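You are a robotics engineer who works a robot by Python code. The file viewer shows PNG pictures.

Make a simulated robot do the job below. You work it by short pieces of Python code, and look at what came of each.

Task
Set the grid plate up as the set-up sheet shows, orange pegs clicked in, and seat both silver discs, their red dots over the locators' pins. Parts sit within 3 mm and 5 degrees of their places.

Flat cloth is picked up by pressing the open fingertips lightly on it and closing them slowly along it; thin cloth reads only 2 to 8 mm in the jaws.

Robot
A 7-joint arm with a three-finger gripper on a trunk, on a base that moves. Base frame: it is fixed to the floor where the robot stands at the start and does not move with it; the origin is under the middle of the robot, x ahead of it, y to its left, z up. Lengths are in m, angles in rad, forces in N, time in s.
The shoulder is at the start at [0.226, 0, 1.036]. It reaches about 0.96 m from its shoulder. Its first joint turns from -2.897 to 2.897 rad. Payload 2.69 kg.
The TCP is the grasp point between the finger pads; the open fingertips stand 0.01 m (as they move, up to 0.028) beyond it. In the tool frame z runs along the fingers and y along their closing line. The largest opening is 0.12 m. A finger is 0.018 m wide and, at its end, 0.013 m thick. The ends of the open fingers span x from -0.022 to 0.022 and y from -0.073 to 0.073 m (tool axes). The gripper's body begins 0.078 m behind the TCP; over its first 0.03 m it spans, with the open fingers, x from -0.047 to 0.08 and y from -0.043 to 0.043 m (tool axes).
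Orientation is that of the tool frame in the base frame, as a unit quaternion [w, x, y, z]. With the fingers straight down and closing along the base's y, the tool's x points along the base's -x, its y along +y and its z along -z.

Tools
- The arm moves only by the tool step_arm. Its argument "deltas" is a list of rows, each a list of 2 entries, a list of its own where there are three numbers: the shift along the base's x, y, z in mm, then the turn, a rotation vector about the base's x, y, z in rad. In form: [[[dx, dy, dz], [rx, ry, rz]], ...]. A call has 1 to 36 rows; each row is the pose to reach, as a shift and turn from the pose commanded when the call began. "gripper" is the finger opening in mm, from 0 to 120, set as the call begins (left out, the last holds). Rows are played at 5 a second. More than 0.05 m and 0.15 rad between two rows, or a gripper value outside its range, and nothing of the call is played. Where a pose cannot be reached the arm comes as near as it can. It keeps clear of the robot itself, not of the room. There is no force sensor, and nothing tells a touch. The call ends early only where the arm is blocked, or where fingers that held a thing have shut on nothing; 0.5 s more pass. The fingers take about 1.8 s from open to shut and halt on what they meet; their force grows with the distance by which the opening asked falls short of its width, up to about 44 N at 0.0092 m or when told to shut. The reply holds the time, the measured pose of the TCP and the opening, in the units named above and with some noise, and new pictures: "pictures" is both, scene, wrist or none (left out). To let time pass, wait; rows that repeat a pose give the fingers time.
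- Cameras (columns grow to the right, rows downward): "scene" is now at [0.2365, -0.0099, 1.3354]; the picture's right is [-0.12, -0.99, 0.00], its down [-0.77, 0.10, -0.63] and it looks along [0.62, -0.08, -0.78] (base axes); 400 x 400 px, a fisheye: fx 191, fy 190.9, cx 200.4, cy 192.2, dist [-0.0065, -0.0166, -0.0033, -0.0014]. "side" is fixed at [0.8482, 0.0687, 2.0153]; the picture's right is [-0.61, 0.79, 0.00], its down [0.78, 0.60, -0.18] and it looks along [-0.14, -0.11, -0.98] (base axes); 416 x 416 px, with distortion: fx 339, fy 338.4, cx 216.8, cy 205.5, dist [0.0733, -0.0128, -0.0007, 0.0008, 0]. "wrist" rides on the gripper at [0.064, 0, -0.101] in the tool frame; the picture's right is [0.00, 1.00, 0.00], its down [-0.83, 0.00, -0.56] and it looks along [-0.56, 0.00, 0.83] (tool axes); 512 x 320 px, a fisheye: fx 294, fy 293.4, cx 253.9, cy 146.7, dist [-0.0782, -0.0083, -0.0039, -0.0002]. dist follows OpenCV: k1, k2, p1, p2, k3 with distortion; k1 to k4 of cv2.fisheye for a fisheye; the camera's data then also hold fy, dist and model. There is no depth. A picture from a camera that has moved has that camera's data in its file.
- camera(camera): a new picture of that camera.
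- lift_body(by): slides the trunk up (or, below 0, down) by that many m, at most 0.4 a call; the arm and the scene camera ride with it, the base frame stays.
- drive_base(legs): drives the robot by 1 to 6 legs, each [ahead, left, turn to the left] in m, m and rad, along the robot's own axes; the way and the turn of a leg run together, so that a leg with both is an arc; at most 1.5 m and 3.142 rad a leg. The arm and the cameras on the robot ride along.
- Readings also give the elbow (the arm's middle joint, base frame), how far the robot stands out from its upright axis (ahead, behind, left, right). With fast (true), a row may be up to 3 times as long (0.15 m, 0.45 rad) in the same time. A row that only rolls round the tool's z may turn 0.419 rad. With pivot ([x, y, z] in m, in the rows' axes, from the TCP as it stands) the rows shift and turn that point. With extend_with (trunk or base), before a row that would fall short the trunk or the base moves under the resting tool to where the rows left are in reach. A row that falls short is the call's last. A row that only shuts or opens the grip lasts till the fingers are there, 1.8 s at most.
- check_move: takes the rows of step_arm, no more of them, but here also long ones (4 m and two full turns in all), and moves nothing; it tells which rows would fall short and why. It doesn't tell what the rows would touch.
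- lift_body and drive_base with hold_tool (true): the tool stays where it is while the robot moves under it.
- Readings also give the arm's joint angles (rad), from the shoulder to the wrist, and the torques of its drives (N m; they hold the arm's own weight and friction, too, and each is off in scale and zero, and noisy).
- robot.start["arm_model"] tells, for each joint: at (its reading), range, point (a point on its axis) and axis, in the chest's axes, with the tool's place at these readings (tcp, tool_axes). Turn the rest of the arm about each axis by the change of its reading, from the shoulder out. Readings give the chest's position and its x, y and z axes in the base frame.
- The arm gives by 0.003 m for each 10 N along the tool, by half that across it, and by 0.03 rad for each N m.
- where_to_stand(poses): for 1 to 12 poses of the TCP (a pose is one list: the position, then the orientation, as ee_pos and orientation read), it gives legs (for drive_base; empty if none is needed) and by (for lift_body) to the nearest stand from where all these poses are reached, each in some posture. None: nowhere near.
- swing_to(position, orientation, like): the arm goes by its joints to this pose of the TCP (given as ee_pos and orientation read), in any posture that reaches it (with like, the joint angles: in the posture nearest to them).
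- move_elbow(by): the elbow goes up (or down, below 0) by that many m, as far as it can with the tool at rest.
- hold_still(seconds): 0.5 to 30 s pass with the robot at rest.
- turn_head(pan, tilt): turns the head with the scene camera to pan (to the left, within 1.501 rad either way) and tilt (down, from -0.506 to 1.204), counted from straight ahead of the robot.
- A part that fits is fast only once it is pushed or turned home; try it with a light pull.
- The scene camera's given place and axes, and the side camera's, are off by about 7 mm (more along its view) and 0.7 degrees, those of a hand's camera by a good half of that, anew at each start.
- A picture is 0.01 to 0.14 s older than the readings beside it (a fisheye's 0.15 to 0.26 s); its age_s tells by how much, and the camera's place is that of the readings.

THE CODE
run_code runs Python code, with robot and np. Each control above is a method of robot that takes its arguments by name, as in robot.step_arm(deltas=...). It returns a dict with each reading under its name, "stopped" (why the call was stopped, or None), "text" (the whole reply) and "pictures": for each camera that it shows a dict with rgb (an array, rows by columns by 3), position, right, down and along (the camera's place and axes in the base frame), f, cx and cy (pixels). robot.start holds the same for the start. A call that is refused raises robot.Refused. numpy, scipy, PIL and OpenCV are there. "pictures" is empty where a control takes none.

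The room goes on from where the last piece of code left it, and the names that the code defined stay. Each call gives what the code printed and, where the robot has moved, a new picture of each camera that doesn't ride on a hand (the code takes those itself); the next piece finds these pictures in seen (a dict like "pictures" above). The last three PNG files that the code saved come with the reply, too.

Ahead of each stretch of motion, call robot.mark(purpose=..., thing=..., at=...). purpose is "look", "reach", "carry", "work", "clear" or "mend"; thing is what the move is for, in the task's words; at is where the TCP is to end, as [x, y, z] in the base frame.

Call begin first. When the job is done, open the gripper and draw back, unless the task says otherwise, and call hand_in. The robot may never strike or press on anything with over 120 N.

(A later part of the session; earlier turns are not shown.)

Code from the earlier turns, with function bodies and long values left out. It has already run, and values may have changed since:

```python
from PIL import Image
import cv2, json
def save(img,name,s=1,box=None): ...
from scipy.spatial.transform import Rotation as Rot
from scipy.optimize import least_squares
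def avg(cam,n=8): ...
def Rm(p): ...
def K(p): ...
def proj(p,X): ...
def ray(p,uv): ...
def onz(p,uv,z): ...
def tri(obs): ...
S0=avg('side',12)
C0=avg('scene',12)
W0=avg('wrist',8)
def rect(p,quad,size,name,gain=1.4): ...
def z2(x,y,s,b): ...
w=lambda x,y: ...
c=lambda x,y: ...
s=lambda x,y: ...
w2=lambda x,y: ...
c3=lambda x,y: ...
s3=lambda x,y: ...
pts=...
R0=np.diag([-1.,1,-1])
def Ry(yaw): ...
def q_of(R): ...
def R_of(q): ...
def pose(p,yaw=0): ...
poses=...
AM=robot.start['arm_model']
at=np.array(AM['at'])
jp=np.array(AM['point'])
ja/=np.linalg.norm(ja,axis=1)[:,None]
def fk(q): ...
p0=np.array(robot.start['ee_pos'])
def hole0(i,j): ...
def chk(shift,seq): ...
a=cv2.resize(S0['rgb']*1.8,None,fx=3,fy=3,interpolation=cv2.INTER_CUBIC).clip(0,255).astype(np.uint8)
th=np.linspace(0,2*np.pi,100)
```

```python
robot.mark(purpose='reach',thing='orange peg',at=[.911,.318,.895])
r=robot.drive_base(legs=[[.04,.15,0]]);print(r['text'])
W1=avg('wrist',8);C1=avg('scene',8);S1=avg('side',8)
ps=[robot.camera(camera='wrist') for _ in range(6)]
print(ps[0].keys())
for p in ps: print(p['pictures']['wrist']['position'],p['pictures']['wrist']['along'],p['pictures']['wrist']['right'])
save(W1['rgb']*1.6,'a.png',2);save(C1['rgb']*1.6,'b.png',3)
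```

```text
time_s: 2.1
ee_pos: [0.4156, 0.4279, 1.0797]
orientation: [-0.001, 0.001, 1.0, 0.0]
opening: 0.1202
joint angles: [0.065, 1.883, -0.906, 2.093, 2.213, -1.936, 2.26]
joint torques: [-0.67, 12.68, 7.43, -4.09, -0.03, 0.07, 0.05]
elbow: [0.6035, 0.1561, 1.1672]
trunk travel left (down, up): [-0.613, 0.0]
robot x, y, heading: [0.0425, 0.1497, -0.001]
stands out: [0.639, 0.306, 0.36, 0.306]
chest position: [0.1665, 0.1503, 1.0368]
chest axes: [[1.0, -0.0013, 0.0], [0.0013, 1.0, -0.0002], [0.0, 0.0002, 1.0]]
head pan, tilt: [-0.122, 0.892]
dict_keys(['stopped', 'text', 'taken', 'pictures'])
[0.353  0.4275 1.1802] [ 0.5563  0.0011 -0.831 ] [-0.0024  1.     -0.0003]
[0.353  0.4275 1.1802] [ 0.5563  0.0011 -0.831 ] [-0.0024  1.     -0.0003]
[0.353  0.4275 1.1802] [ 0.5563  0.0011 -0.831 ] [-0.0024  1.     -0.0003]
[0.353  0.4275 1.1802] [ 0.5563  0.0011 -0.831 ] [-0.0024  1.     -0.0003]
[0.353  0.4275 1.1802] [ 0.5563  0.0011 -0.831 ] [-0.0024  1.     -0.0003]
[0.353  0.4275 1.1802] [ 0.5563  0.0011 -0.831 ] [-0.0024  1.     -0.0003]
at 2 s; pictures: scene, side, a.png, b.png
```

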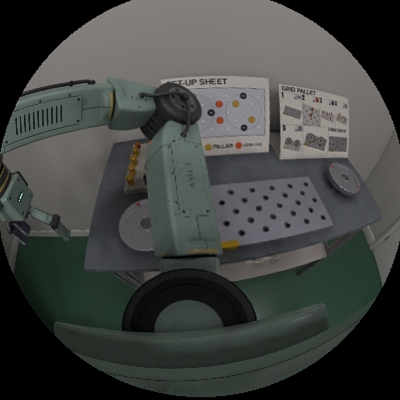

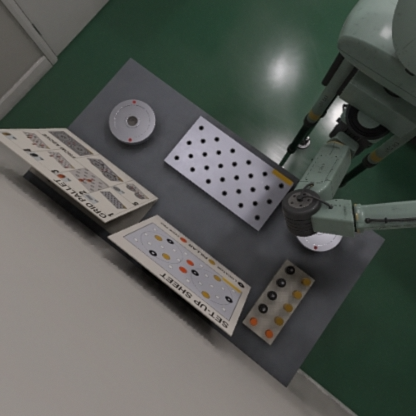

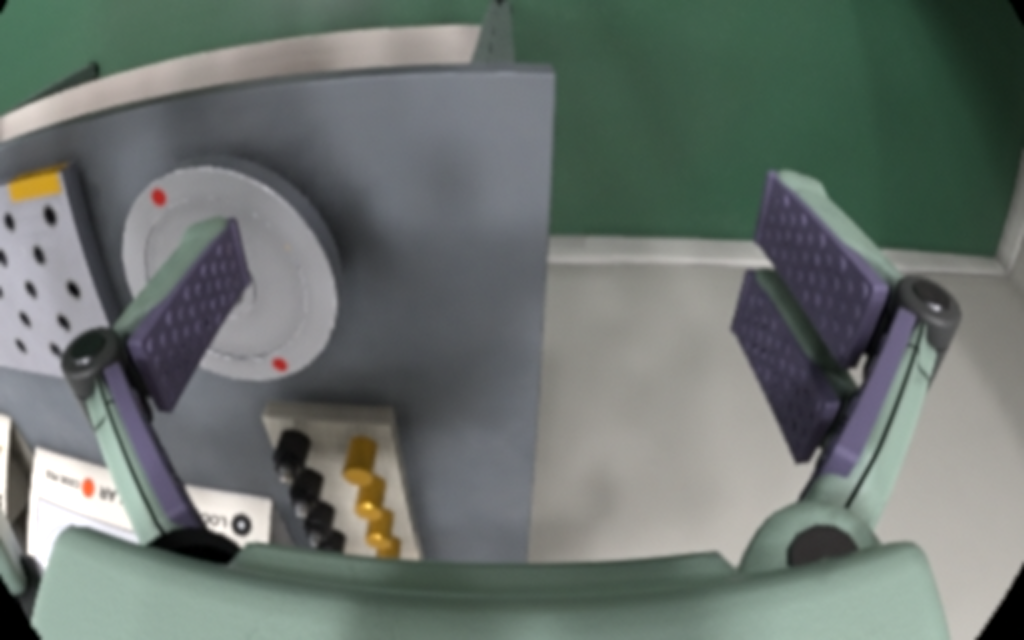

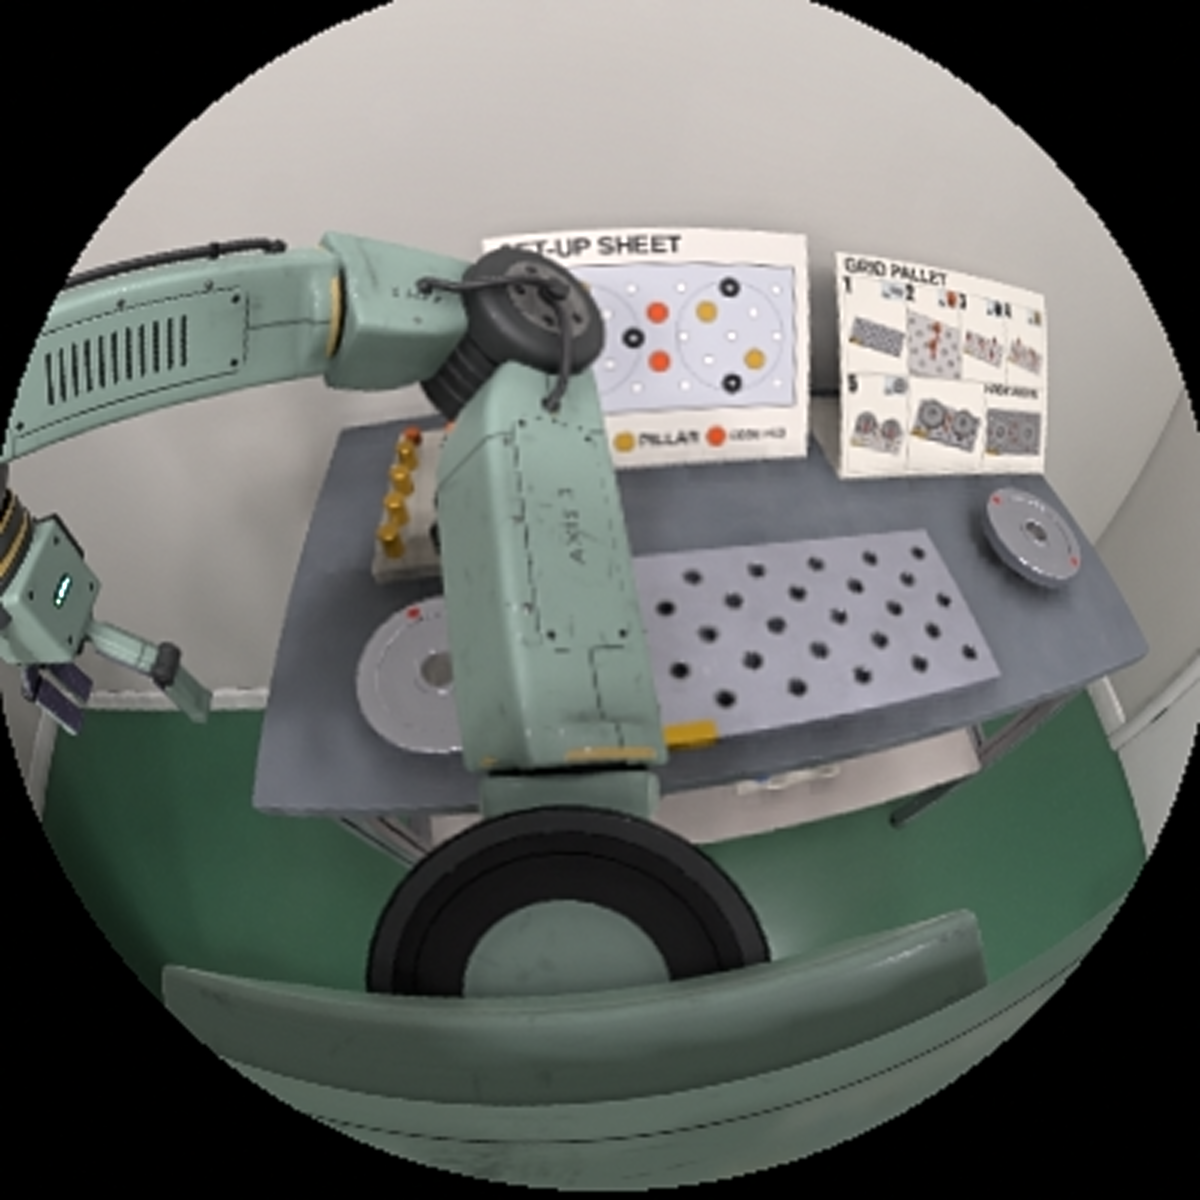

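```python
cmd={'p':np.array([.416,.4277,1.0792]),'R':R0.copy()}
LOG=[];VIEWS={}
def rounded(pts,rad=0.03):
    pts=[np.array(p,float) for p in pts]; out=[pts[0]]
    for a,b,c_ in zip(pts[:-2],pts[1:-1],pts[2:]):
        la=np.linalg.norm(b-a);lc=np.linalg.norm(c_-b)
        ra=min(rad,la*.5);rc=min(rad,lc*.5)
        A=b+(a-b)/la*ra;C=b+(c_-b)/lc*rc
        out+=[(1-t)**2*A+2*t*(1-t)*b+t*t*C for t in np.linspace(0,1,12)]
    out.append(pts[-1]);return np.array(out)
def plan(pts,R1=None,v=0.045,v0=0.012,v1=0.008,acc=0.014,rad=0.03,turn=(0,1)):
    P=rounded([cmd['p']]+list(pts),rad);S=np.r_[0,np.cumsum(np.linalg.norm(np.diff(P,axis=0),axis=1))];L=max(S[-1],1e-6)
    rv=np.zeros(3) if R1 is None else Rot.from_matrix(R1@cmd['R'].T).as_rotvec()
    ss=np.linspace(0,L,600)
    u=np.clip((ss/L-turn[0])/(turn[1]-turn[0]),0,1);fr=.5*u+.5*u*u*(3-2*u)
    vv=np.minimum(v,np.minimum(np.sqrt(v0**2+2*acc*ss),np.sqrt(v1**2+2*acc*(L-ss))))
    vv=np.minimum(vv,0.135/np.maximum(np.gradient(fr,ss)*np.linalg.norm(rv),1e-9))
    T=np.r_[0,np.cumsum(np.diff(ss)/(.5*(vv[1:]+vv[:-1])))];n=max(1,int(np.ceil(T[-1]-1e-6)))
    sk=np.interp(np.arange(1,n+1)/n*T[-1],T,ss)
    return [(np.array([np.interp(x,S,P[:,k]) for k in range(3)]),rv*np.interp(x,ss,fr)) for x in sk]
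def play(rows,grip=None,tag=''):
    d=[[[float(x) for x in (p-cmd['p'])*1000],[float(x) for x in rv]] for p,rv in rows]
    kw={} if grip is None else {'gripper':float(grip)}
    r=robot.step_arm(deltas=d,**kw)
    cmd['p']=rows[-1][0].copy();cmd['R']=Rot.from_rotvec(rows[-1][1]).as_matrix()@cmd['R']
    e=(np.array(r['ee_pos'])-cmd['p'])*1000;er=Rot.from_matrix(R_of(r['orientation'])@cmd['R'].T).as_rotvec()
    LOG.append(dict(r=r,p=cmd['p'].copy(),R=cmd['R'].copy(),tag=tag))
    print(f"[{len(LOG)-1}] {tag} t={r['time_s']} n={len(rows)} cmd={cmd['p']} err_mm={np.round(e,1)} rot={np.round(er,3)} open={r['opening']} stop={r['stopped']}")
    print('    q',r['joint angles'],'tau',r['joint torques'],'elb',r['elbow'],'chest',r['chest position'])
    if r['stopped']: print(r['text']); raise RuntimeError('stopped')
    return r
def go(pts,R1=None,grip=None,tag='',**k): return play(plan(pts,R1,**k),grip,tag)
def grip(g,tag='grip'): return play([(cmd['p'].copy(),np.zeros(3))],g,tag)
def look(name,n=6,gain=1.6):
    robot.camera(camera='wrist')
    p=avg('wrist',n);p['cp']=cmd['p'].copy();p['cR']=cmd['R'].copy();p['log']=len(LOG)-1;VIEWS[name]=p
    save(p['rgb']*gain,name+'.png',2.5);return p
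r=go([[.70,.345,1.0]],grip=46,tag='way in');print(r['text'])
V=look('t0')
```

```text
[0] way in t=4.3 n=9 cmd=[0.7   0.345 1.   ] err_mm=[1.6 2.3 2. ] rot=[-0.002  0.006  0.   ] open=0.0458 stop=None
    q [0.485, 1.827, -1.264, 1.737, 1.89, -1.824, 1.332] tau [0.25, 18.04, 10.04, -1.54, -0.07, 0.07, 0.03] elb [0.5863, 0.0182, 1.139] chest [0.1665, 0.1505, 1.0365]
time_s: 4.3
ee_pos: [0.7016, 0.3473, 1.002]
orientation: [-0.003, 0.0, 1.0, -0.001]
opening: 0.0458
joint angles: [0.485, 1.827, -1.264, 1.737, 1.89, -1.824, 1.332]
joint torques: [0.25, 18.04, 10.04, -1.54, -0.07, 0.07, 0.03]
elbow: [0.5863, 0.0182, 1.139]
joints allow a turn about the tool's z of: [1.745, -4.363]
trunk travel left (down, up): [-0.613, 0.0]
robot x, y, heading: [0.0426, 0.15, -0.001]
stands out: [0.708, 0.306, 0.306, 0.306]
chest position: [0.1665, 0.1505, 1.0365]
chest axes: [[1.0, -0.0013, 0.0001], [0.0013, 1.0, 0.0], [-0.0001, 0.0, 1.0]]
head pan, tilt: [-0.122, 0.892]
at 4 s; pictures: scene, side, t0.png
```

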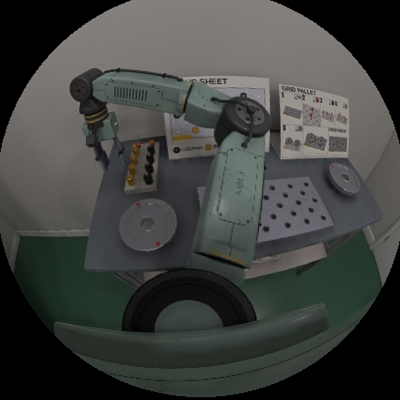

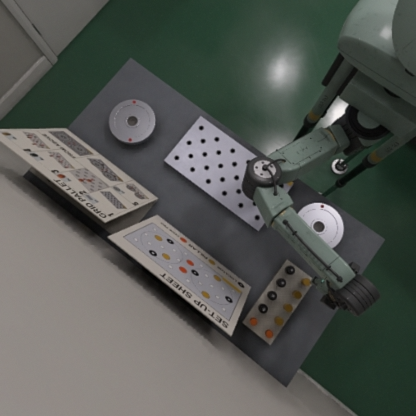

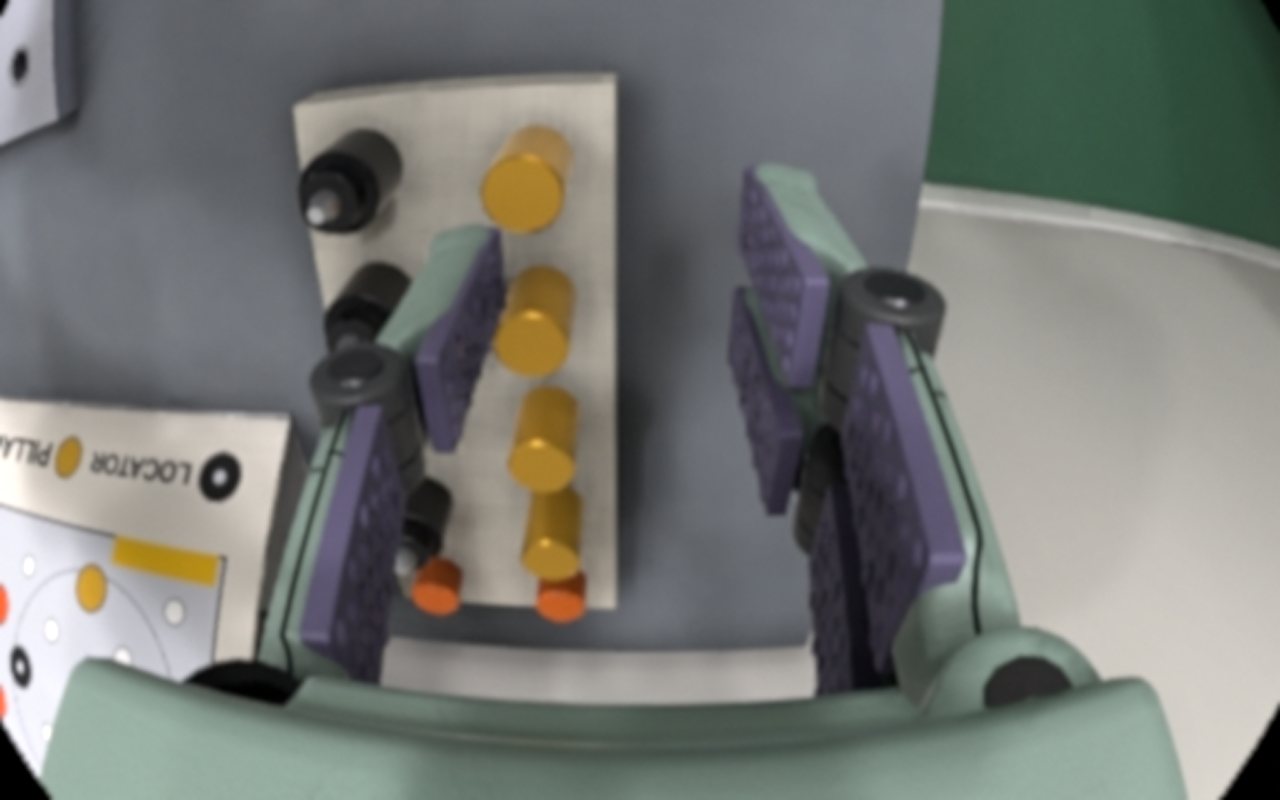

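```python
r=go([[.909,.316,.96]],tag='over orange L')
V=look('t1')
def rd(p):
    R=Rm(p); 
    Rc=np.array([[0,1,0],[-np.cos(.59),0,-np.sin(.59)],[-np.sin(.59),0,np.cos(.59)]]).T
    Rt=R@Rc.T; return p['position']-Rt@np.array([.064,0,-.101]),Rot.from_matrix(Rt@R0.T).as_rotvec()
for p in (W0,W1,VIEWS['t0'],V): print(rd(p))
```

```text
[1] over orange L t=6.2 n=7 cmd=[0.909 0.316 0.96 ] err_mm=[ 2.8 -1.   1.2] rot=[-0.002  0.004  0.   ] open=0.0458 stop=None
    q [0.178, 1.78, -1.459, 0.843, 1.656, -1.798, 0.684] tau [-0.14, 25.48, 7.54, 0.44, -0.01, 0.06, 0.03] elb [0.6186, 0.1214, 1.1115] chest [0.1665, 0.1505, 1.0367]
(array([0.3754, 0.2788, 1.0788]), array([0.0002, 0.0008, 0.0038]))
(array([0.417 , 0.4276, 1.0792]), array([-0.0003,  0.0001,  0.0024]))
(array([0.7   , 0.3463, 1.0006]), array([-0.0031,  0.0072,  0.0041]))
(array([0.9114, 0.3152, 0.9609]), array([-0.0032,  0.004 ,  0.0053]))
at 6 s; pictures: scene, side, t1.png
```

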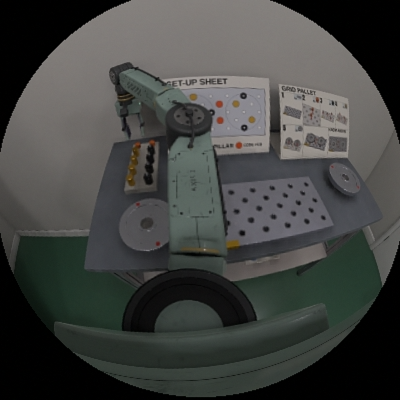

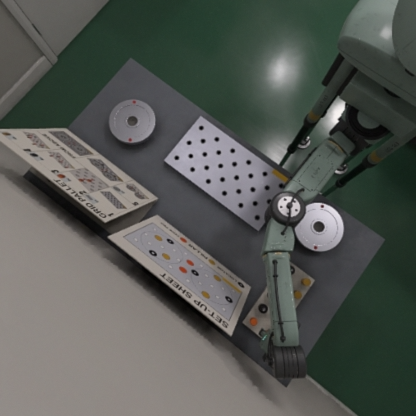

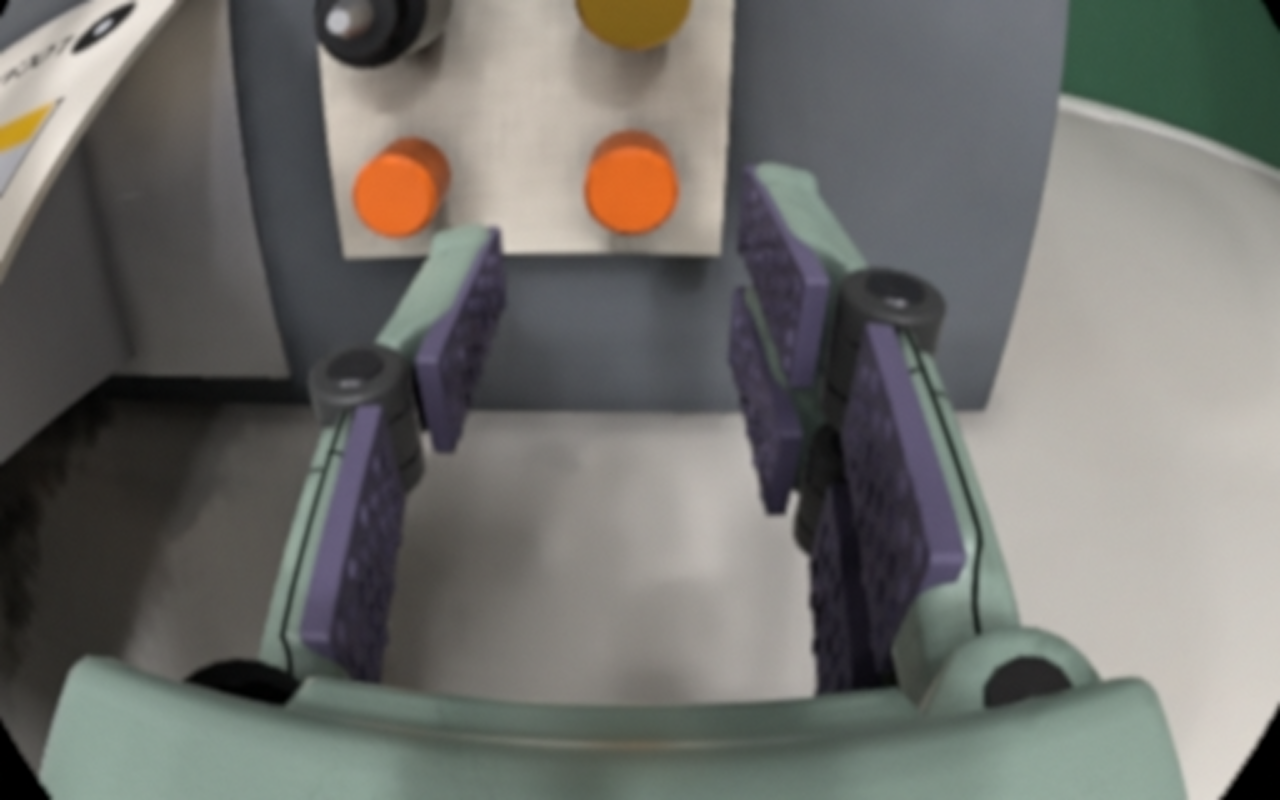

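```python
def zoom(p,name,box,s,gain=1.8,step=10,marks=None,curves=None):
    a=cv2.resize(np.ascontiguousarray((p['rgb'].astype(np.float32)*gain)[box[1]:box[3],box[0]:box[2]]),None,fx=s,fy=s,interpolation=cv2.INTER_CUBIC).clip(0,255).astype(np.uint8)
    f=lambda u,v:(int(round((u-box[0]+.5)*s-.5)),int(round((v-box[1]+.5)*s-.5)))
    if step:
        for u in range(-(-box[0]//step)*step,box[2],step):
            cv2.putText(a,str(u),(f(u,0)[0]-12,12),0,.4,(255,255,0),1)
            for v in range(-(-box[1]//step)*step,box[3],step): cv2.circle(a,f(u,v),1,(0,255,255),-1)
        for v in range(-(-box[1]//step)*step,box[3],step): cv2.putText(a,str(v),(0,f(0,v)[1]+4),0,.4,(255,255,0),1)
    for m in ([] if marks is None else marks): cv2.drawMarker(a,f(*m),(0,255,0),cv2.MARKER_CROSS,10,1)
    for cu in ([] if curves is None else curves):
        for m in cu: cv2.circle(a,f(*m),1,(0,255,0),-1)
    if name: Image.fromarray(a).save(name)
    return a
def tool2w(p,X):
    t,rv=rd(p);return t+np.atleast_2d(X)@(Rot.from_rotvec(rv).as_matrix()@R0).T
def padpts(o,z): return np.array([[.009,-o/2,z],[-.009,-o/2,z],[.022,o/2,z],[.004,o/2,z],[-.004,o/2,z],[-.022,o/2,z]])
a=zoom(W0,None,(85,90,145,170),10,marks=proj(W0,tool2w(W0,padpts(.12,.01))))
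b=zoom(W1,None,(350,75,410,175),10,marks=proj(W1,tool2w(W1,padpts(.12,.01))))
Image.fromarray(np.hstack([np.pad(a,((0,200),(0,0),(0,0))),b])).save('a.png')
zoom(VIEWS['t0'],'b.png',(160,50,340,215),7,marks=proj(V,tool2w(V,padpts(.046,.027))));
zoom(V,'c.png',(120,0,340,150),6,marks=proj(V,tool2w(V,padpts(.046,.027))));
```

```text
at 6 s; pictures: a.png, b.png, c.png
```

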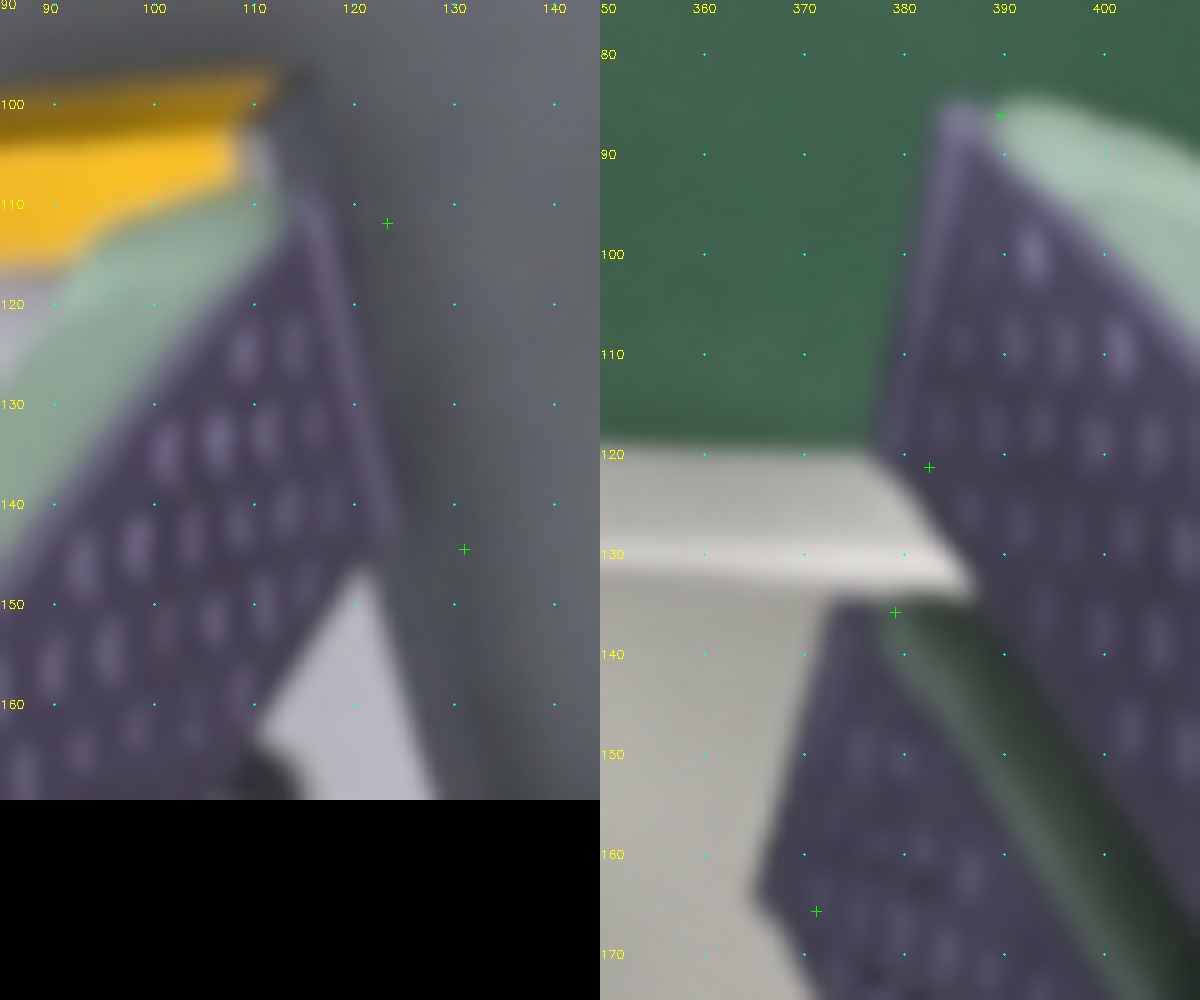

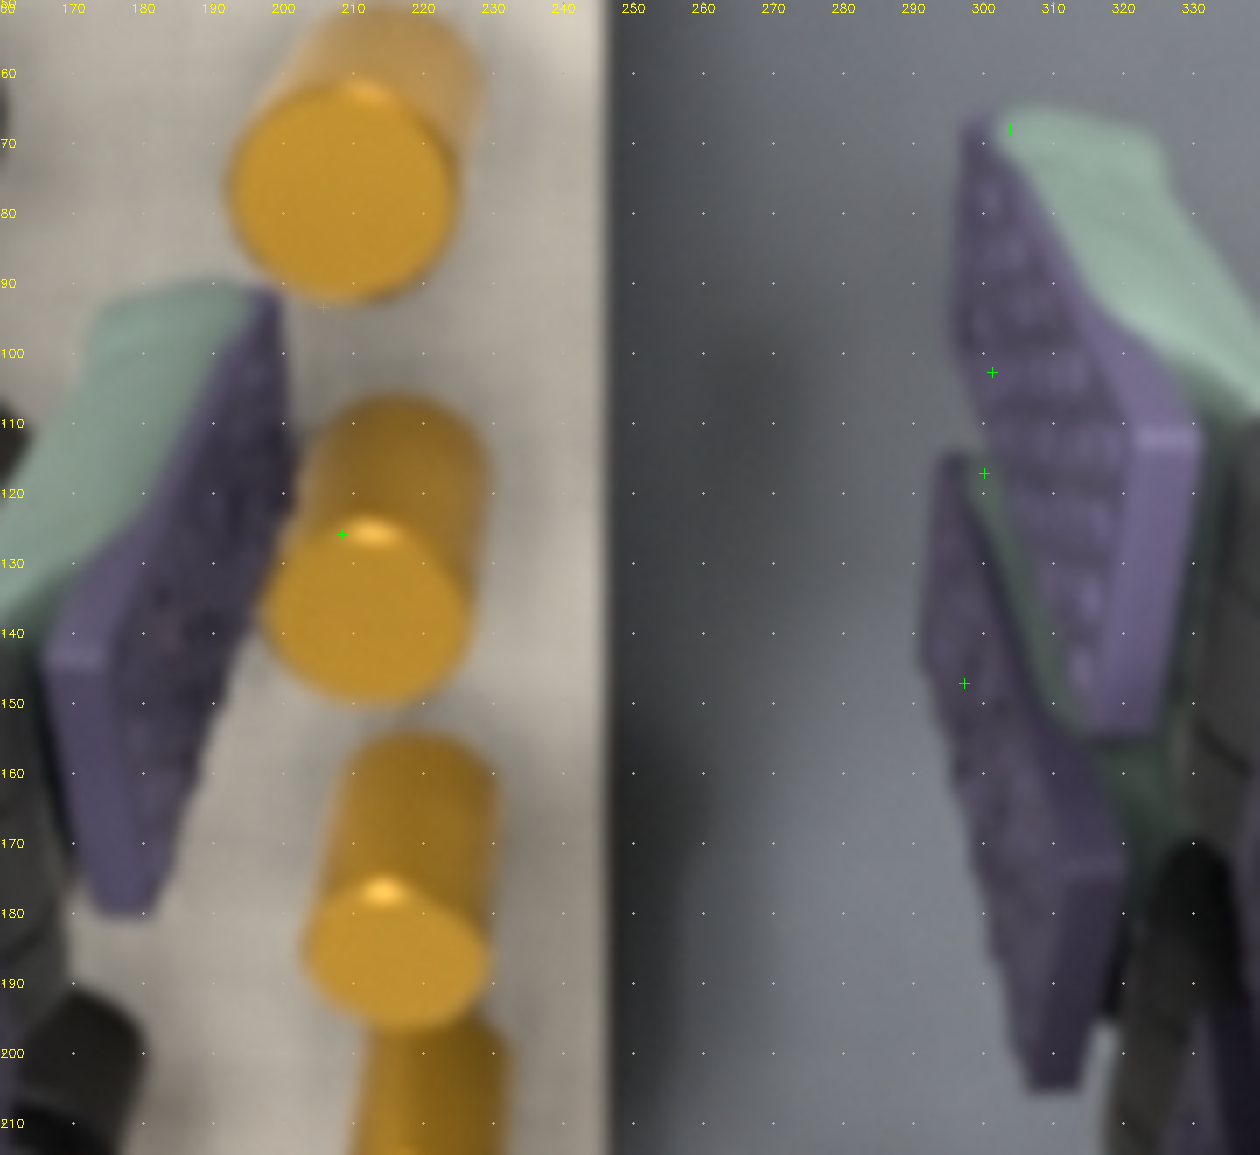

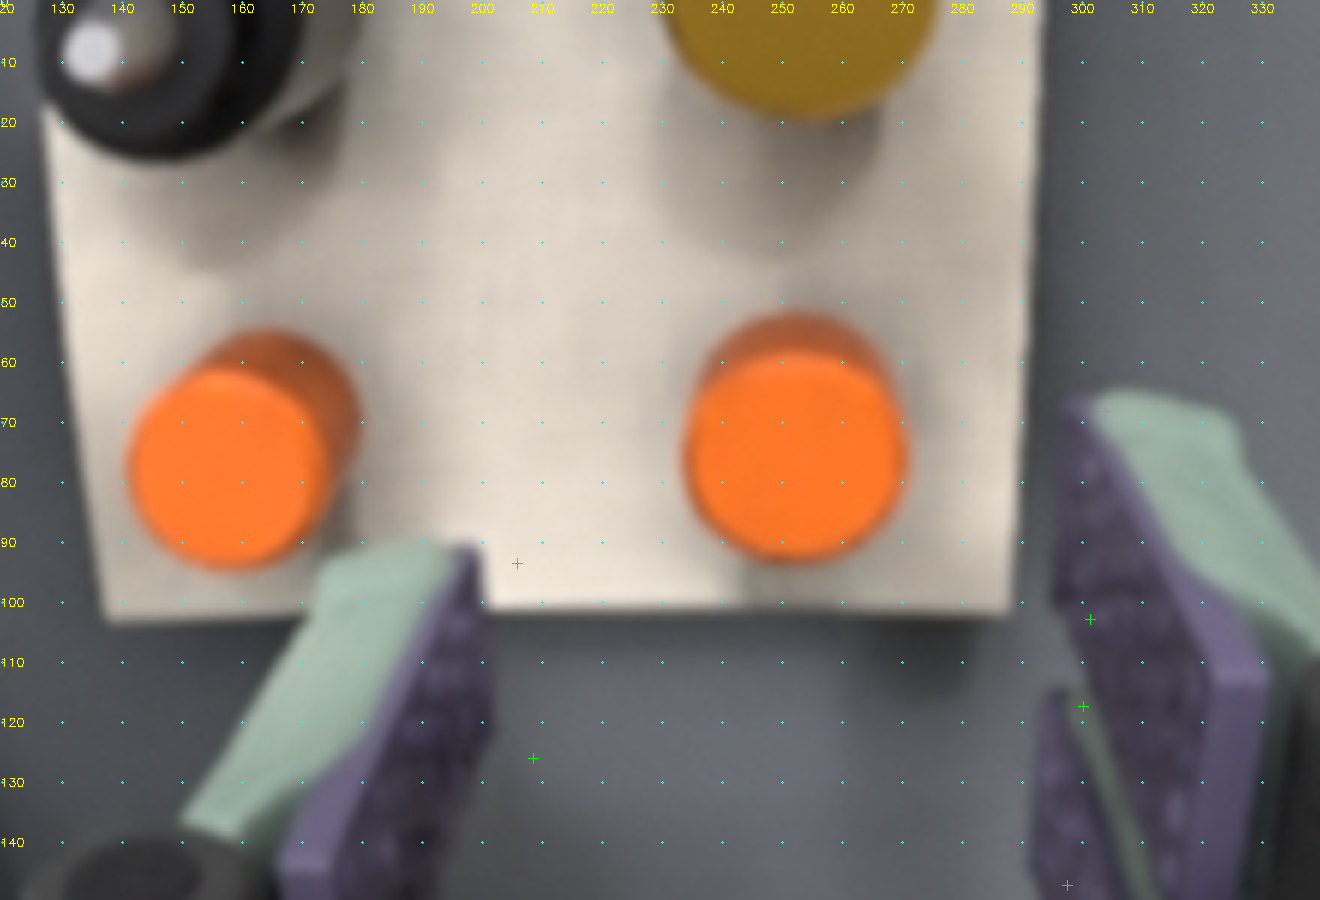

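```python
from scipy.ndimage import map_coordinates,gaussian_filter1d
ANG=np.arctan2(.5563,.831)
RC=np.array([[0,1,0],[-np.cos(ANG),0,-np.sin(ANG)],[-np.sin(ANG),0,np.cos(ANG)]]).T;TC=np.array([.064,0,-.101])
def mk(p,pos,R):
    q={k:p[k] for k in('f','fy','cx','cy','dist','model','rgb')};q.update(position=pos,right=R[:,0],down=R[:,1],along=R[:,2]);return q
def toolpose(p):
    Rt=Rm(p)@RC.T;return p['position']-Rt@TC,Rt
RV=lambda v:Rot.from_rotvec(v).as_matrix()
def circ(c_,r,n=72,a0=0,a1=360):
    t=np.radians(np.linspace(a0,a1,n,endpoint=False));return np.array(c_)+r*np.c_[np.cos(t),np.sin(t),0*t]
def fitcircle(p,c_,r,arc=(0,360),sr=4,fixr=False,sign=0,ch=None,mask=None,it=3):
    c_=np.array(c_,float);im=p['rgb'].astype(np.float32)
    for k in range(it):
        X=circ(c_,r,72,*arc);uv=proj(p,X);tg=proj(p,circ(c_,r,72,arc[0]+.5,arc[1]+.5))-uv;nn=np.c_[tg[:,1],-tg[:,0]];nn/=np.linalg.norm(nn,axis=1)[:,None]
        nn*=np.sign(np.sum(nn*(uv-proj(p,c_)),1))[:,None]
        d=np.arange(-sr,sr+.01,.1) if k==0 else np.arange(-2,2.01,.1)
        Q=uv[:,None]+nn[:,None]*d[None,:,None]
        smp=lambda Q:np.stack([map_coordinates(im[...,j],[Q[...,1],Q[...,0]],order=1,mode='nearest') for j in range(3)],-1)
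        G=smp(Q+nn[:,None]*.75)-smp(Q-nn[:,None]*.75)
        g=np.linalg.norm(G,axis=2) if sign==0 else sign*(G@(np.ones(3)/3 if ch is None else np.array(ch,float)))
        g=gaussian_filter1d(g,4,axis=1,mode='nearest');i=g.argmax(1);gm=g.max(1)
        E=Q[np.arange(len(i)),i];ok=(i>0)&(i<len(d)-1)&(gm>.25*np.median(gm))&(E[:,0]>2)&(E[:,1]>2)&(E[:,0]<im.shape[1]-3)&(E[:,1]<im.shape[0]-3)
        if mask is not None: ok&=~mask[E[:,1].round().astype(int).clip(0,im.shape[0]-1),E[:,0].round().astype(int).clip(0,im.shape[1]-1)]
        if ok.sum()<10: return None
        W=onz(p,E[ok],c_[2])[:,:2];px=np.linalg.norm(c_-p['position'])/p['f']
        f=lambda x:(np.linalg.norm(W-x[:2]/1e3,axis=1)-(r if fixr else x[2]/1e3))/px
        so=least_squares(f,np.r_[c_[:2],r]*1e3,loss='cauchy',f_scale=.3);c_[:2]=so.x[:2]/1e3
        if not fixr: r=so.x[2]/1e3
    res=f(so.x)
    return dict(c=c_,r=r,uv=proj(p,c_)[0],n=int((abs(res)<.6).sum()),med=float(np.median(abs(res))),E=E[ok])
def blob(p,uv,rad,kind='dark'):
    im=p['rgb'].astype(np.float32);f=-im.mean(2) if kind=='dark' else im[...,0]-im[...,1]*.5-im[...,2]*.5
    yy,xx=np.mgrid[:f.shape[0],:f.shape[1]];uv=np.array(uv,float)
    for _ in range(4):
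        d=np.hypot(xx-uv[0],yy-uv[1]);m=d<rad;bg=np.median(f[(d>=rad-1)&(d<rad+1)]);w_=f[m]-bg;w_=np.clip(w_-.25*w_.max(),0,.45*w_.max())
        uv=np.array([(w_*xx[m]).sum(),(w_*yy[m]).sum()])/w_.sum()
    return uv
VIEWS['W0']=W0;VIEWS['W1']=W1
C2=avg('scene',8)
FIX={'S1':S1,'S0':S0,'C0':C0,'C1':C1,'C2':C2}
OBS=[]  # (view,point,uv,sigma)
HOLES=[(i,j) for i in range(11) for j in range(5) if (i+j)%2==0]
for i,j in HOLES:
    X=[*hole0(i,j),.874]
    OBS.append(('S1',(i,j),blob(S1,proj(S1,X)[0]+[.6,1.1],4.5),.3))
    if i>=1: OBS.append(('C1',(i,j),blob(C1,proj(C1,X)[0]+[.6,0],5),.5))
    if i>=6 and (i,j)!=(6,0): OBS.append(('C0',(i,j),blob(C0,proj(C0,X)[0]+[1,0],5),.5))
nm={id(W0):'W0',id(C0):'C0',id(S0):'S0'}
for k in('dotLn','dotLf','dotRn','dotRf'):
    for p,uv in pts[k]: OBS.append((nm[id(p)],k,blob(p,uv,8 if p is W0 else 4,'red'),.3))
for k in('trayNR','trayNL','trayFR','pil0','pil1','orR','orL','tabNR','tabFL','plFR','plNR','plFL','shTR','shBR','shBL','sh2TL','sh2BL','sh2BR'):
    for p,uv in pts[k]: OBS.append((nm[id(p)],k,uv,.8))
OBS+=[('W1','dotLn',blob(W1,(79,98),7,'red'),.3),('W1','dotLf',blob(W1,(139.5,182),7,'red'),.3),('W0',(0,4),blob(W0,(123,202),8),.7),('W0',(2,0),blob(W0,(62,128),8),.7),('W0',(4,0),blob(W0,(34.5,129.5),7),.7),
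 ('W1',(0,0),blob(W1,(25,107.5),7),.7),('W1',(0,2),blob(W1,(36.5,144.5),7),.7),
 ('t0','trayNR',z2(292,105,2.5,(0,0)),.8),('t0','trayNL',z2(617,76,2.5,(0,0)),1),('t0','trayFL',z2(617,609,2.5,(0,0)),.7),('t1','trayFL',np.array([288,102]),.6),('t1','trayFR',np.array([137.3,103.3]),.6),('S0','trayFL',s(324,1245)[1],.7),
 ('t1','tabFL',z2(990,410,2.5,(0,0)),1),('t0','shBL',z2(291,415,2.5,(0,0)),1)]
for v,k,uv,z,r_,arc in [('t0','pil0',(208,77.5),.907,.011,(-130,130)),('t0','pil1',(212,137),.907,.011,(-130,130)),('t0','pil2',(216,186),.907,.011,(-130,130)),('t0','pil3',(220,223.5),.907,.011,(-100,100)),('t1','pil3',(253,-2),.907,.011,(-80,80)),
   ('t0','orL',(224,241.5),.892,.011,(-100,100)),('t0','orR',(173,238.5),.892,.011,(-110,70)),('t1','orL',(252,76),.892,.011,(-100,100)),('t1','orR',(157.5,78),.892,.011,(-130,40))]:
    p=VIEWS[v];f=fitcircle(p,onz(p,uv,z)[0],r_,arc,fixr=True);f2=fitcircle(p,f['c'],r_,arc);print(v,k,f['c'],f['n'],round(f['med'],2),round(f2['r'],4));OBS.append((v,k,f['uv'],.4))
PADS=[(.1202,0,[(117.2,108.5),(124.8,143),(383.8,84.5),(376.3,120.3),(372.8,134.2),(364.8,164.3)]),(.0458,1,[(199.6,90.5),(202.5,123),(297.3,65.8),(294.8,100.3),(293.7,114),(290.7,144)])]
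def prior_pose(v):
    p=VIEWS[v];t,R=toolpose(p)
    if 'log' in p:
        r=LOG[p['log']]['r'];t=(t+np.array(r['ee_pos']))/2;R=Rot.from_matrix([R,R_of(r['orientation'])]).mean().as_matrix()
    return t,R
SOL={}
def BA(verbose=True):
    vs=[v for v in VIEWS if any(o[0]==v for o in OBS)];ks=sorted({o[1] for o in OBS if isinstance(o[1],str)})
    blocks={'wm':np.zeros(6),'S':np.zeros(6),'C':np.zeros(6),'C0':np.zeros(6),'C1':np.zeros(6),'plate':np.array([562.5,-103,873,0,35]),'tip':np.array([10,28.])}
    for v in vs: blocks['v'+v]=np.zeros(6)
    allv={**VIEWS,**FIX}
    for k in ks: blocks['p'+k]=tri([(allv[o[0]],o[2]) for o in OBS if o[1]==k])[0]*1e3
    for k in blocks:
        if k in SOL: blocks[k]=SOL[k]
    idx={};n=0
    for k,b in blocks.items(): idx[k]=slice(n,n+len(b));n+=len(b)
    pri={v:prior_pose(v) for v in vs};by={v:[o for o in OBS if o[0]==v] for v in allv}
    def res(x,info=False):
        B={k:x[i] for k,i in idx.items()};out=[];inf={}
        for v,os in by.items():
            if not os: continue
            e=proj(cam(v,B,pri.get(v)),[point(o[1],B) for o in os])-np.array([o[2] for o in os]);inf[v]=(os,e)
            out.append((e/np.array([o[3] for o in os])[:,None]).ravel())
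        ct=camtool(B)
        for o,k,uv in PADS: out.append(((proj(ct,padpts(o,B['tip'][k]/1e3))-uv)/.7).ravel())
        out+=[B['wm']/[3,3,3,5,5,5],B['S']/[7,7,12,10,10,10],B['C']/[8,8,8,10,10,10],B['C0']/[.7,.7,.7,1,1,2],B['C1']/[.7,.7,.7,1,1,2],[(B['tip'][0]-10)/.7,(B['plate'][4]-35)/.03]]
        for v in vs: out.append(B['v'+v]/[.6,.6,.6,1.7,1.7,1.7])
        return inf if info else np.concatenate(out)
    so=least_squares(res,np.concatenate(list(blocks.values())),loss='soft_l1',f_scale=2,max_nfev=25)
    SOL.update({k:so.x[i] for k,i in idx.items()})
    if verbose:
        for k in idx: print(k,np.round(SOL[k],1))
    for v,(os,e) in res(so.x,True).items(): print(v,len(os),'rms',round(float(np.sqrt((e**2).mean())),2),[(o[1],np.round(x,1)) for o,x in zip(os,e) if np.abs(x).max()>2.5*o[3]])
def point(k,B=None):
    B=SOL if B is None else B
    if isinstance(k,str): return B['p'+k]/1e3
    x,y,z,a,h=B['plate']/1e3;u,v=(k[1]-2)*h,(5-k[0])*h
    return np.array([x+u*np.cos(a)-v*np.sin(a),y+u*np.sin(a)+v*np.cos(a),z])
def camtool(B=None,p=None):
    B=SOL if B is None else B
    return mk(W0 if p is None else p,TC+B['wm'][:3]/1e3,RV(B['wm'][3:]/1e3)@RC)
def vpose(v,B=None,pri=None):
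    B=SOL if B is None else B
    t,R=prior_pose(v) if pri is None else pri;d=B.get('v'+v,np.zeros(6))/1e3;return t+d[:3],RV(d[3:])@R
def cam(v,B=None,pri=None):
    B=SOL if B is None else B
    if v in FIX:
        p=FIX[v];d=(B['S'] if v[0]=='S' else B['C']+B['C0' if v=='C0' else 'C1'])/1e3;return mk(p,p['position']+d[:3],RV(d[3:])@Rm(p))
    t,R=vpose(v,B,pri);return mk(VIEWS[v],t+R@(TC+B['wm'][:3]/1e3),R@RV(B['wm'][3:]/1e3)@RC)
import time; t_=time.time(); BA(); print(time.time()-t_)
print(vpose('t1')[0],cmd['p'])
```

```text
t0 pil0 [0.7072 0.3127 0.907 ] 36 0.42 0.0122
t0 pil1 [0.7575 0.3124 0.907 ] 37 0.28 0.012
t0 pil2 [0.809  0.3132 0.907 ] 49 0.19 0.0119
t0 pil3 [0.8601 0.3128 0.907 ] 63 0.19 0.0115
t1 pil3 [0.8596 0.3145 0.907 ] 55 0.2 0.012
t0 orL [0.9097 0.3114 0.892 ] 70 0.13 0.011
t0 orR [0.9095 0.2504 0.892 ] 72 0.0 0.011
t1 orL [0.9089 0.3144 0.892 ] 45 0.11 0.0116
t1 orR [0.909  0.2523 0.892 ] 62 0.14 0.0114
wm [ -34.3    4.1 -104.2    4.6  269.2   -3.1]
S [ 2.9 -7.7 23.2  2.6  1.3 -3.1]
C [ -1.3  -8.9   5.5  14.7 -10.   -1.4]
C0 [-0.1  0.2  0.4  1.4 -0.2 -1.2]
C1 [ 0.2 -0.4  0.1 -0.5 -0.   0.9]
plate [ 560.8 -104.9  889.2   -0.3   35. ]
tip [-81.6 -49.3]
vt0 [ 73.9  33.  159.7  -7.9 304.8 -36.3]
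vt1 [47.2 14.  -0.3 -1.4  1.3 -2. ]
vW0 [ 36.5   2.2   1.    4.4 -19.9   6.6]
vW1 [36.1 19.8 -1.   7.1 -2.7 15.8]
pdotLf [605.8 282.3 912.6]
pdotLn [474.5 213.5 931.3]
pdotRf [ 683.4 -440.8  914.8]
pdotRn [ 566.1 -519.   913.7]
porL [ 948.9  332.3 1001.3]
porR [953.7 252.  936.9]
ppil0 [795.3 317.  954.9]
ppil1 [864.2 322.2 990.3]
ppil2 [-361.    85.9  134.8]
ppil3 [894.7 332.2 991.5]
pplFL [658.6  93.  875.3]
pplFR [ 666.1 -309.5  884.7]
pplNR [ 455.6 -309.5  883.4]
psh2BL [ 785.3 -245.3  866.3]
psh2BR [ 779.8 -660.3  876.4]
psh2TL [ 934.2 -245.2 1132.2]
pshBL [837.2 185.5 873.8]
pshBR [ 833.2 -211.9  868.3]
pshTR [ 958.8 -212.3 1143.9]
ptabFL [1027.   472.6  868.8]
ptabNR [ 424.1 -661.6  862. ]
ptrayFL [965.7 360.6 923.7]
ptrayFR [969.5 215.8 894.1]
ptrayNL [679.7 356.5 868. ]
ptrayNR [676.2 227.7 884.2]
t0 10 rms 61.3 [('trayNR', array([50.3, 29.3])), ('trayNL', array([-6.4, 40. ])), ('shBL', array([31., -3.])), ('pil0', array([ 3.1, 57. ])), ('pil1', array([ 0.4, 49. ])), ('pil2', array([ -18.1, -250.7])), ('pil3', array([ -0.5, -14.9])), ('orL', array([-2.4,  7.7])), ('orR', array([ 3.2, -2.3]))]
t1 6 rms 8.47 [('trayFL', array([-0.1, -4.5])), ('trayFR', array([ 0.5, -4.2])), ('tabFL', array([-19.1, -16.3])), ('pil3', array([ 0.1, -1.6])), ('orL', array([ 0.1, 11.3])), ('orR', array([-0.1,  7.8]))]
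W0 10 rms 20.35 [('dotLn', array([-0.3, -0.8])), ('trayNR', array([-2.5,  3.6])), ('trayNL', array([ 3.7, -0. ])), ('pil0', array([-4.4, 51.9])), ('pil1', array([-0.7, 69.2])), ((0, 4), array([5.2, 5.2])), ((2, 0), array([18.4,  1. ])), ((4, 0), array([18.6,  0.2]))]
W1 4 rms 6.47 [('dotLn', array([5.6, 0.4])), ('dotLf', array([-0.8, -0.2])), ((0, 0), array([15.2,  0.9])), ((0, 2), array([8.3, 1.3]))]
S1 28 rms 0.16 []
S0 23 rms 7.91 [('dotLn', array([-0.2, -2.2])), ('dotLf', array([-0.3,  1.2])), ('trayNR', array([ 0.2, -2.8])), ('trayNL', array([2.4, 0.6])), ('trayFR', array([-9.6,  5.3])), ('pil0', array([-12.7,  22.6])), ('pil1', array([-12.7,  31.7])), ('orR', array([-8.1, 11.6])), ('orL', array([ 2.1, 20.4])), ('tabFL', array([0.5, 8.6])), ('plFL', array([-1.3, -3.1])), ('shBL', array([-2.6,  0.6])), ('trayFL', array([ 1.4, 13.6]))]
C0 33 rms 5.45 [('dotLn', array([-0.3, -1.7])), ('dotLf', array([-0.2,  1. ])), ('trayNR', array([-0.5,  3.3])), ('trayNL', array([-1.2,  6. ])), ('trayFR', array([ 4.4, -4.2])), ('pil0', array([  2.8, -21. ])), ('pil1', array([ -0. , -28.9])), ('orR', array([ 0.6, -9.8])), ('orL', array([ -7.6, -20.5]))]
C1 25 rms 0.14 []
6.665119647979736
[0.9588 0.3291 0.9608] [0.909 0.316 0.96 ]
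at 6 s; pictures: none, as the robot has not moved
```

```python
OBS[:]=[o for o in OBS if not(o[0] in('t0','t1') and str(o[1])[:2] in('pi','or'))]
for v,k,uv,z,r_,arc in [('t0','pil0',(208,77.5),.906,.012,(-130,130)),('t0','pil1',(212,137),.906,.012,(-130,130)),('t0','pil2',(216,186),.906,.012,(-110,90)),('t0','pil3',(220,223.5),.906,.012,(-100,90)),('t1','pil3',(253,-2),.906,.012,(-80,80)),
   ('t0','orL',(224,241.5),.892,.0112,(-100,80)),('t0','orR',(173,238.5),.892,.0112,(-110,70)),('t1','orL',(252,76),.892,.0114,(-90,90)),('t1','orR',(157.5,78),.892,.0114,(-130,40))]:
    p=VIEWS[v];f=fitcircle(p,onz(p,uv,z)[0],r_,arc,fixr=True);print(v,k,f['c'],f['n'],round(f['med'],2));OBS.append((v,k,f['uv'],.4))
OBS+=[('S0','pil2',s(469,946)[1],.7),('S0','pil3',s(396,1052)[1],.7)]
SOL.clear();BA();print(vpose('t1')[0],cmd['p'])
```

```text
t0 pil0 [0.7067 0.3137 0.906 ] 57 0.37
t0 pil1 [0.7575 0.3131 0.906 ] 59 0.12
t0 pil2 [0.8088 0.3126 0.906 ] 71 0.3
t0 pil3 [0.8601 0.3124 0.906 ] 69 0.28
t1 pil3 [0.8587 0.3142 0.906 ] 72 0.15
t0 orL [0.9094 0.3114 0.892 ] 72 0.15
t0 orR [0.9093 0.2505 0.892 ] 72 0.1
t1 orL [0.9091 0.3136 0.892 ] 54 0.26
t1 orR [0.9087 0.2527 0.892 ] 66 0.11
wm [-0.2  2.4 -0.3 -2.1 -4.7 -7.7]
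S [-0.6 -3.9  3.9  0.6  2.6 -3.1]
C [-2.8 -6.4 -7.  12.2 -5.5  1. ]
C0 [-0.2  0.1 -0.   0.1  0.   0.2]
C1 [ 0.2 -0.1 -0.  -0.  -0.1 -0.1]
plate [ 557.5 -102.4  876.2   -2.3   35. ]
tip [10.  27.9]
vt0 [-0.1 -0.1 -0.2  0.   0.4  0. ]
vt1 [-0.4  0.1  0.1 -0.2  0.3 -0.3]
vW0 [ 0.4 -0.1  0.3 -0.2 -0.8  0.3]
vW1 [ 0.   0.2 -0.1  0.3 -0.2  0.2]
pdotLf [599.  280.1 903.4]
pdotLn [472. 221. 903.]
pdotRf [ 679.3 -436.1  904.2]
pdotRn [ 562.8 -513.9  903.8]
porL [908.6 316.9 896.2]
porR [908.6 257.1 896. ]
ppil0 [708.  317.9 909.1]
ppil1 [758.2 317.6 909.3]
ppil2 [808.1 317.5 910.6]
ppil3 [859.1 317.2 910.3]
pplFL [662.3 102.8 875.2]
pplFR [ 661.6 -305.8  877.1]
pplNR [ 452.  -305.2  877.3]
psh2BL [ 780.1 -241.9  859.2]
psh2BR [ 775.9 -657.6  865.1]
psh2TL [ 929.2 -241.3 1122. ]
pshBL [826.6 192.4 861.1]
pshBR [ 827.7 -208.7  861.3]
pshTR [ 953.5 -208.4 1133.9]
ptabFL [1001.6  455.5  860.3]
ptabNR [ 421.1 -659.5  851.8]
ptrayFL [934.4 342.5 876.8]
ptrayFR [933.5 232.6 878.6]
ptrayNL [680.3 343.7 876.4]
ptrayNR [682.2 231.6 874.7]
t0 10 rms 0.16 []
t1 6 rms 0.11 []
W0 10 rms 0.14 []
W1 4 rms 0.09 []
S1 28 rms 0.06 []
S0 25 rms 0.19 []
C0 33 rms 0.22 []
C1 25 rms 0.08 []
[0.9112 0.3152 0.9611] [0.909 0.316 0.96 ]
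at 6 s; pictures: none, as the robot has not moved
```

```python
robot.mark(purpose='reach',thing='orange peg',at=[.9086,.3169,.9105])
r=go([[.907,.3174,.9095]],tag='down orange L',v=.025)
V=look('t2')
print(vpose('t2')[0])
p=cam('t2')
for k in('orL','orR'):
    f=fitcircle(p,point(k),.011,(-70,70) if k=='orL' else (-180,-40),fixr=True);print(k,f and (f['c'],f['n'],f['med']))
zoom(V,'a.png',(100,0,380,200),5,curves=[proj(p,circ(point(k),.011)) for k in('orL','orR')]+[proj(p,circ(point('pil3'),.012))]);
```

```text
[2] down orange L t=7.1 n=3 cmd=[0.907  0.3174 0.9095] err_mm=[ 0.7 -1.1 -0.2] rot=[-0.004  0.    -0.002] open=0.0458 stop=None
    q [0.222, 1.7, -1.464, 0.951, 1.613, -1.735, 0.738] tau [-0.53, 25.44, 8.43, 0.56, 0.06, 0.07, 0.03] elb [0.6206, 0.1067, 1.0837] chest [0.1667, 0.1505, 1.0367]
[0.9082 0.3167 0.91  ]
orL (array([0.9067, 0.316 , 0.8962]), 10, 0.745259992126559)
orR (array([0.9073, 0.2576, 0.896 ]), 22, 0.4289032834138433)
at 7 s; pictures: scene, side, t2.png, a.png
```

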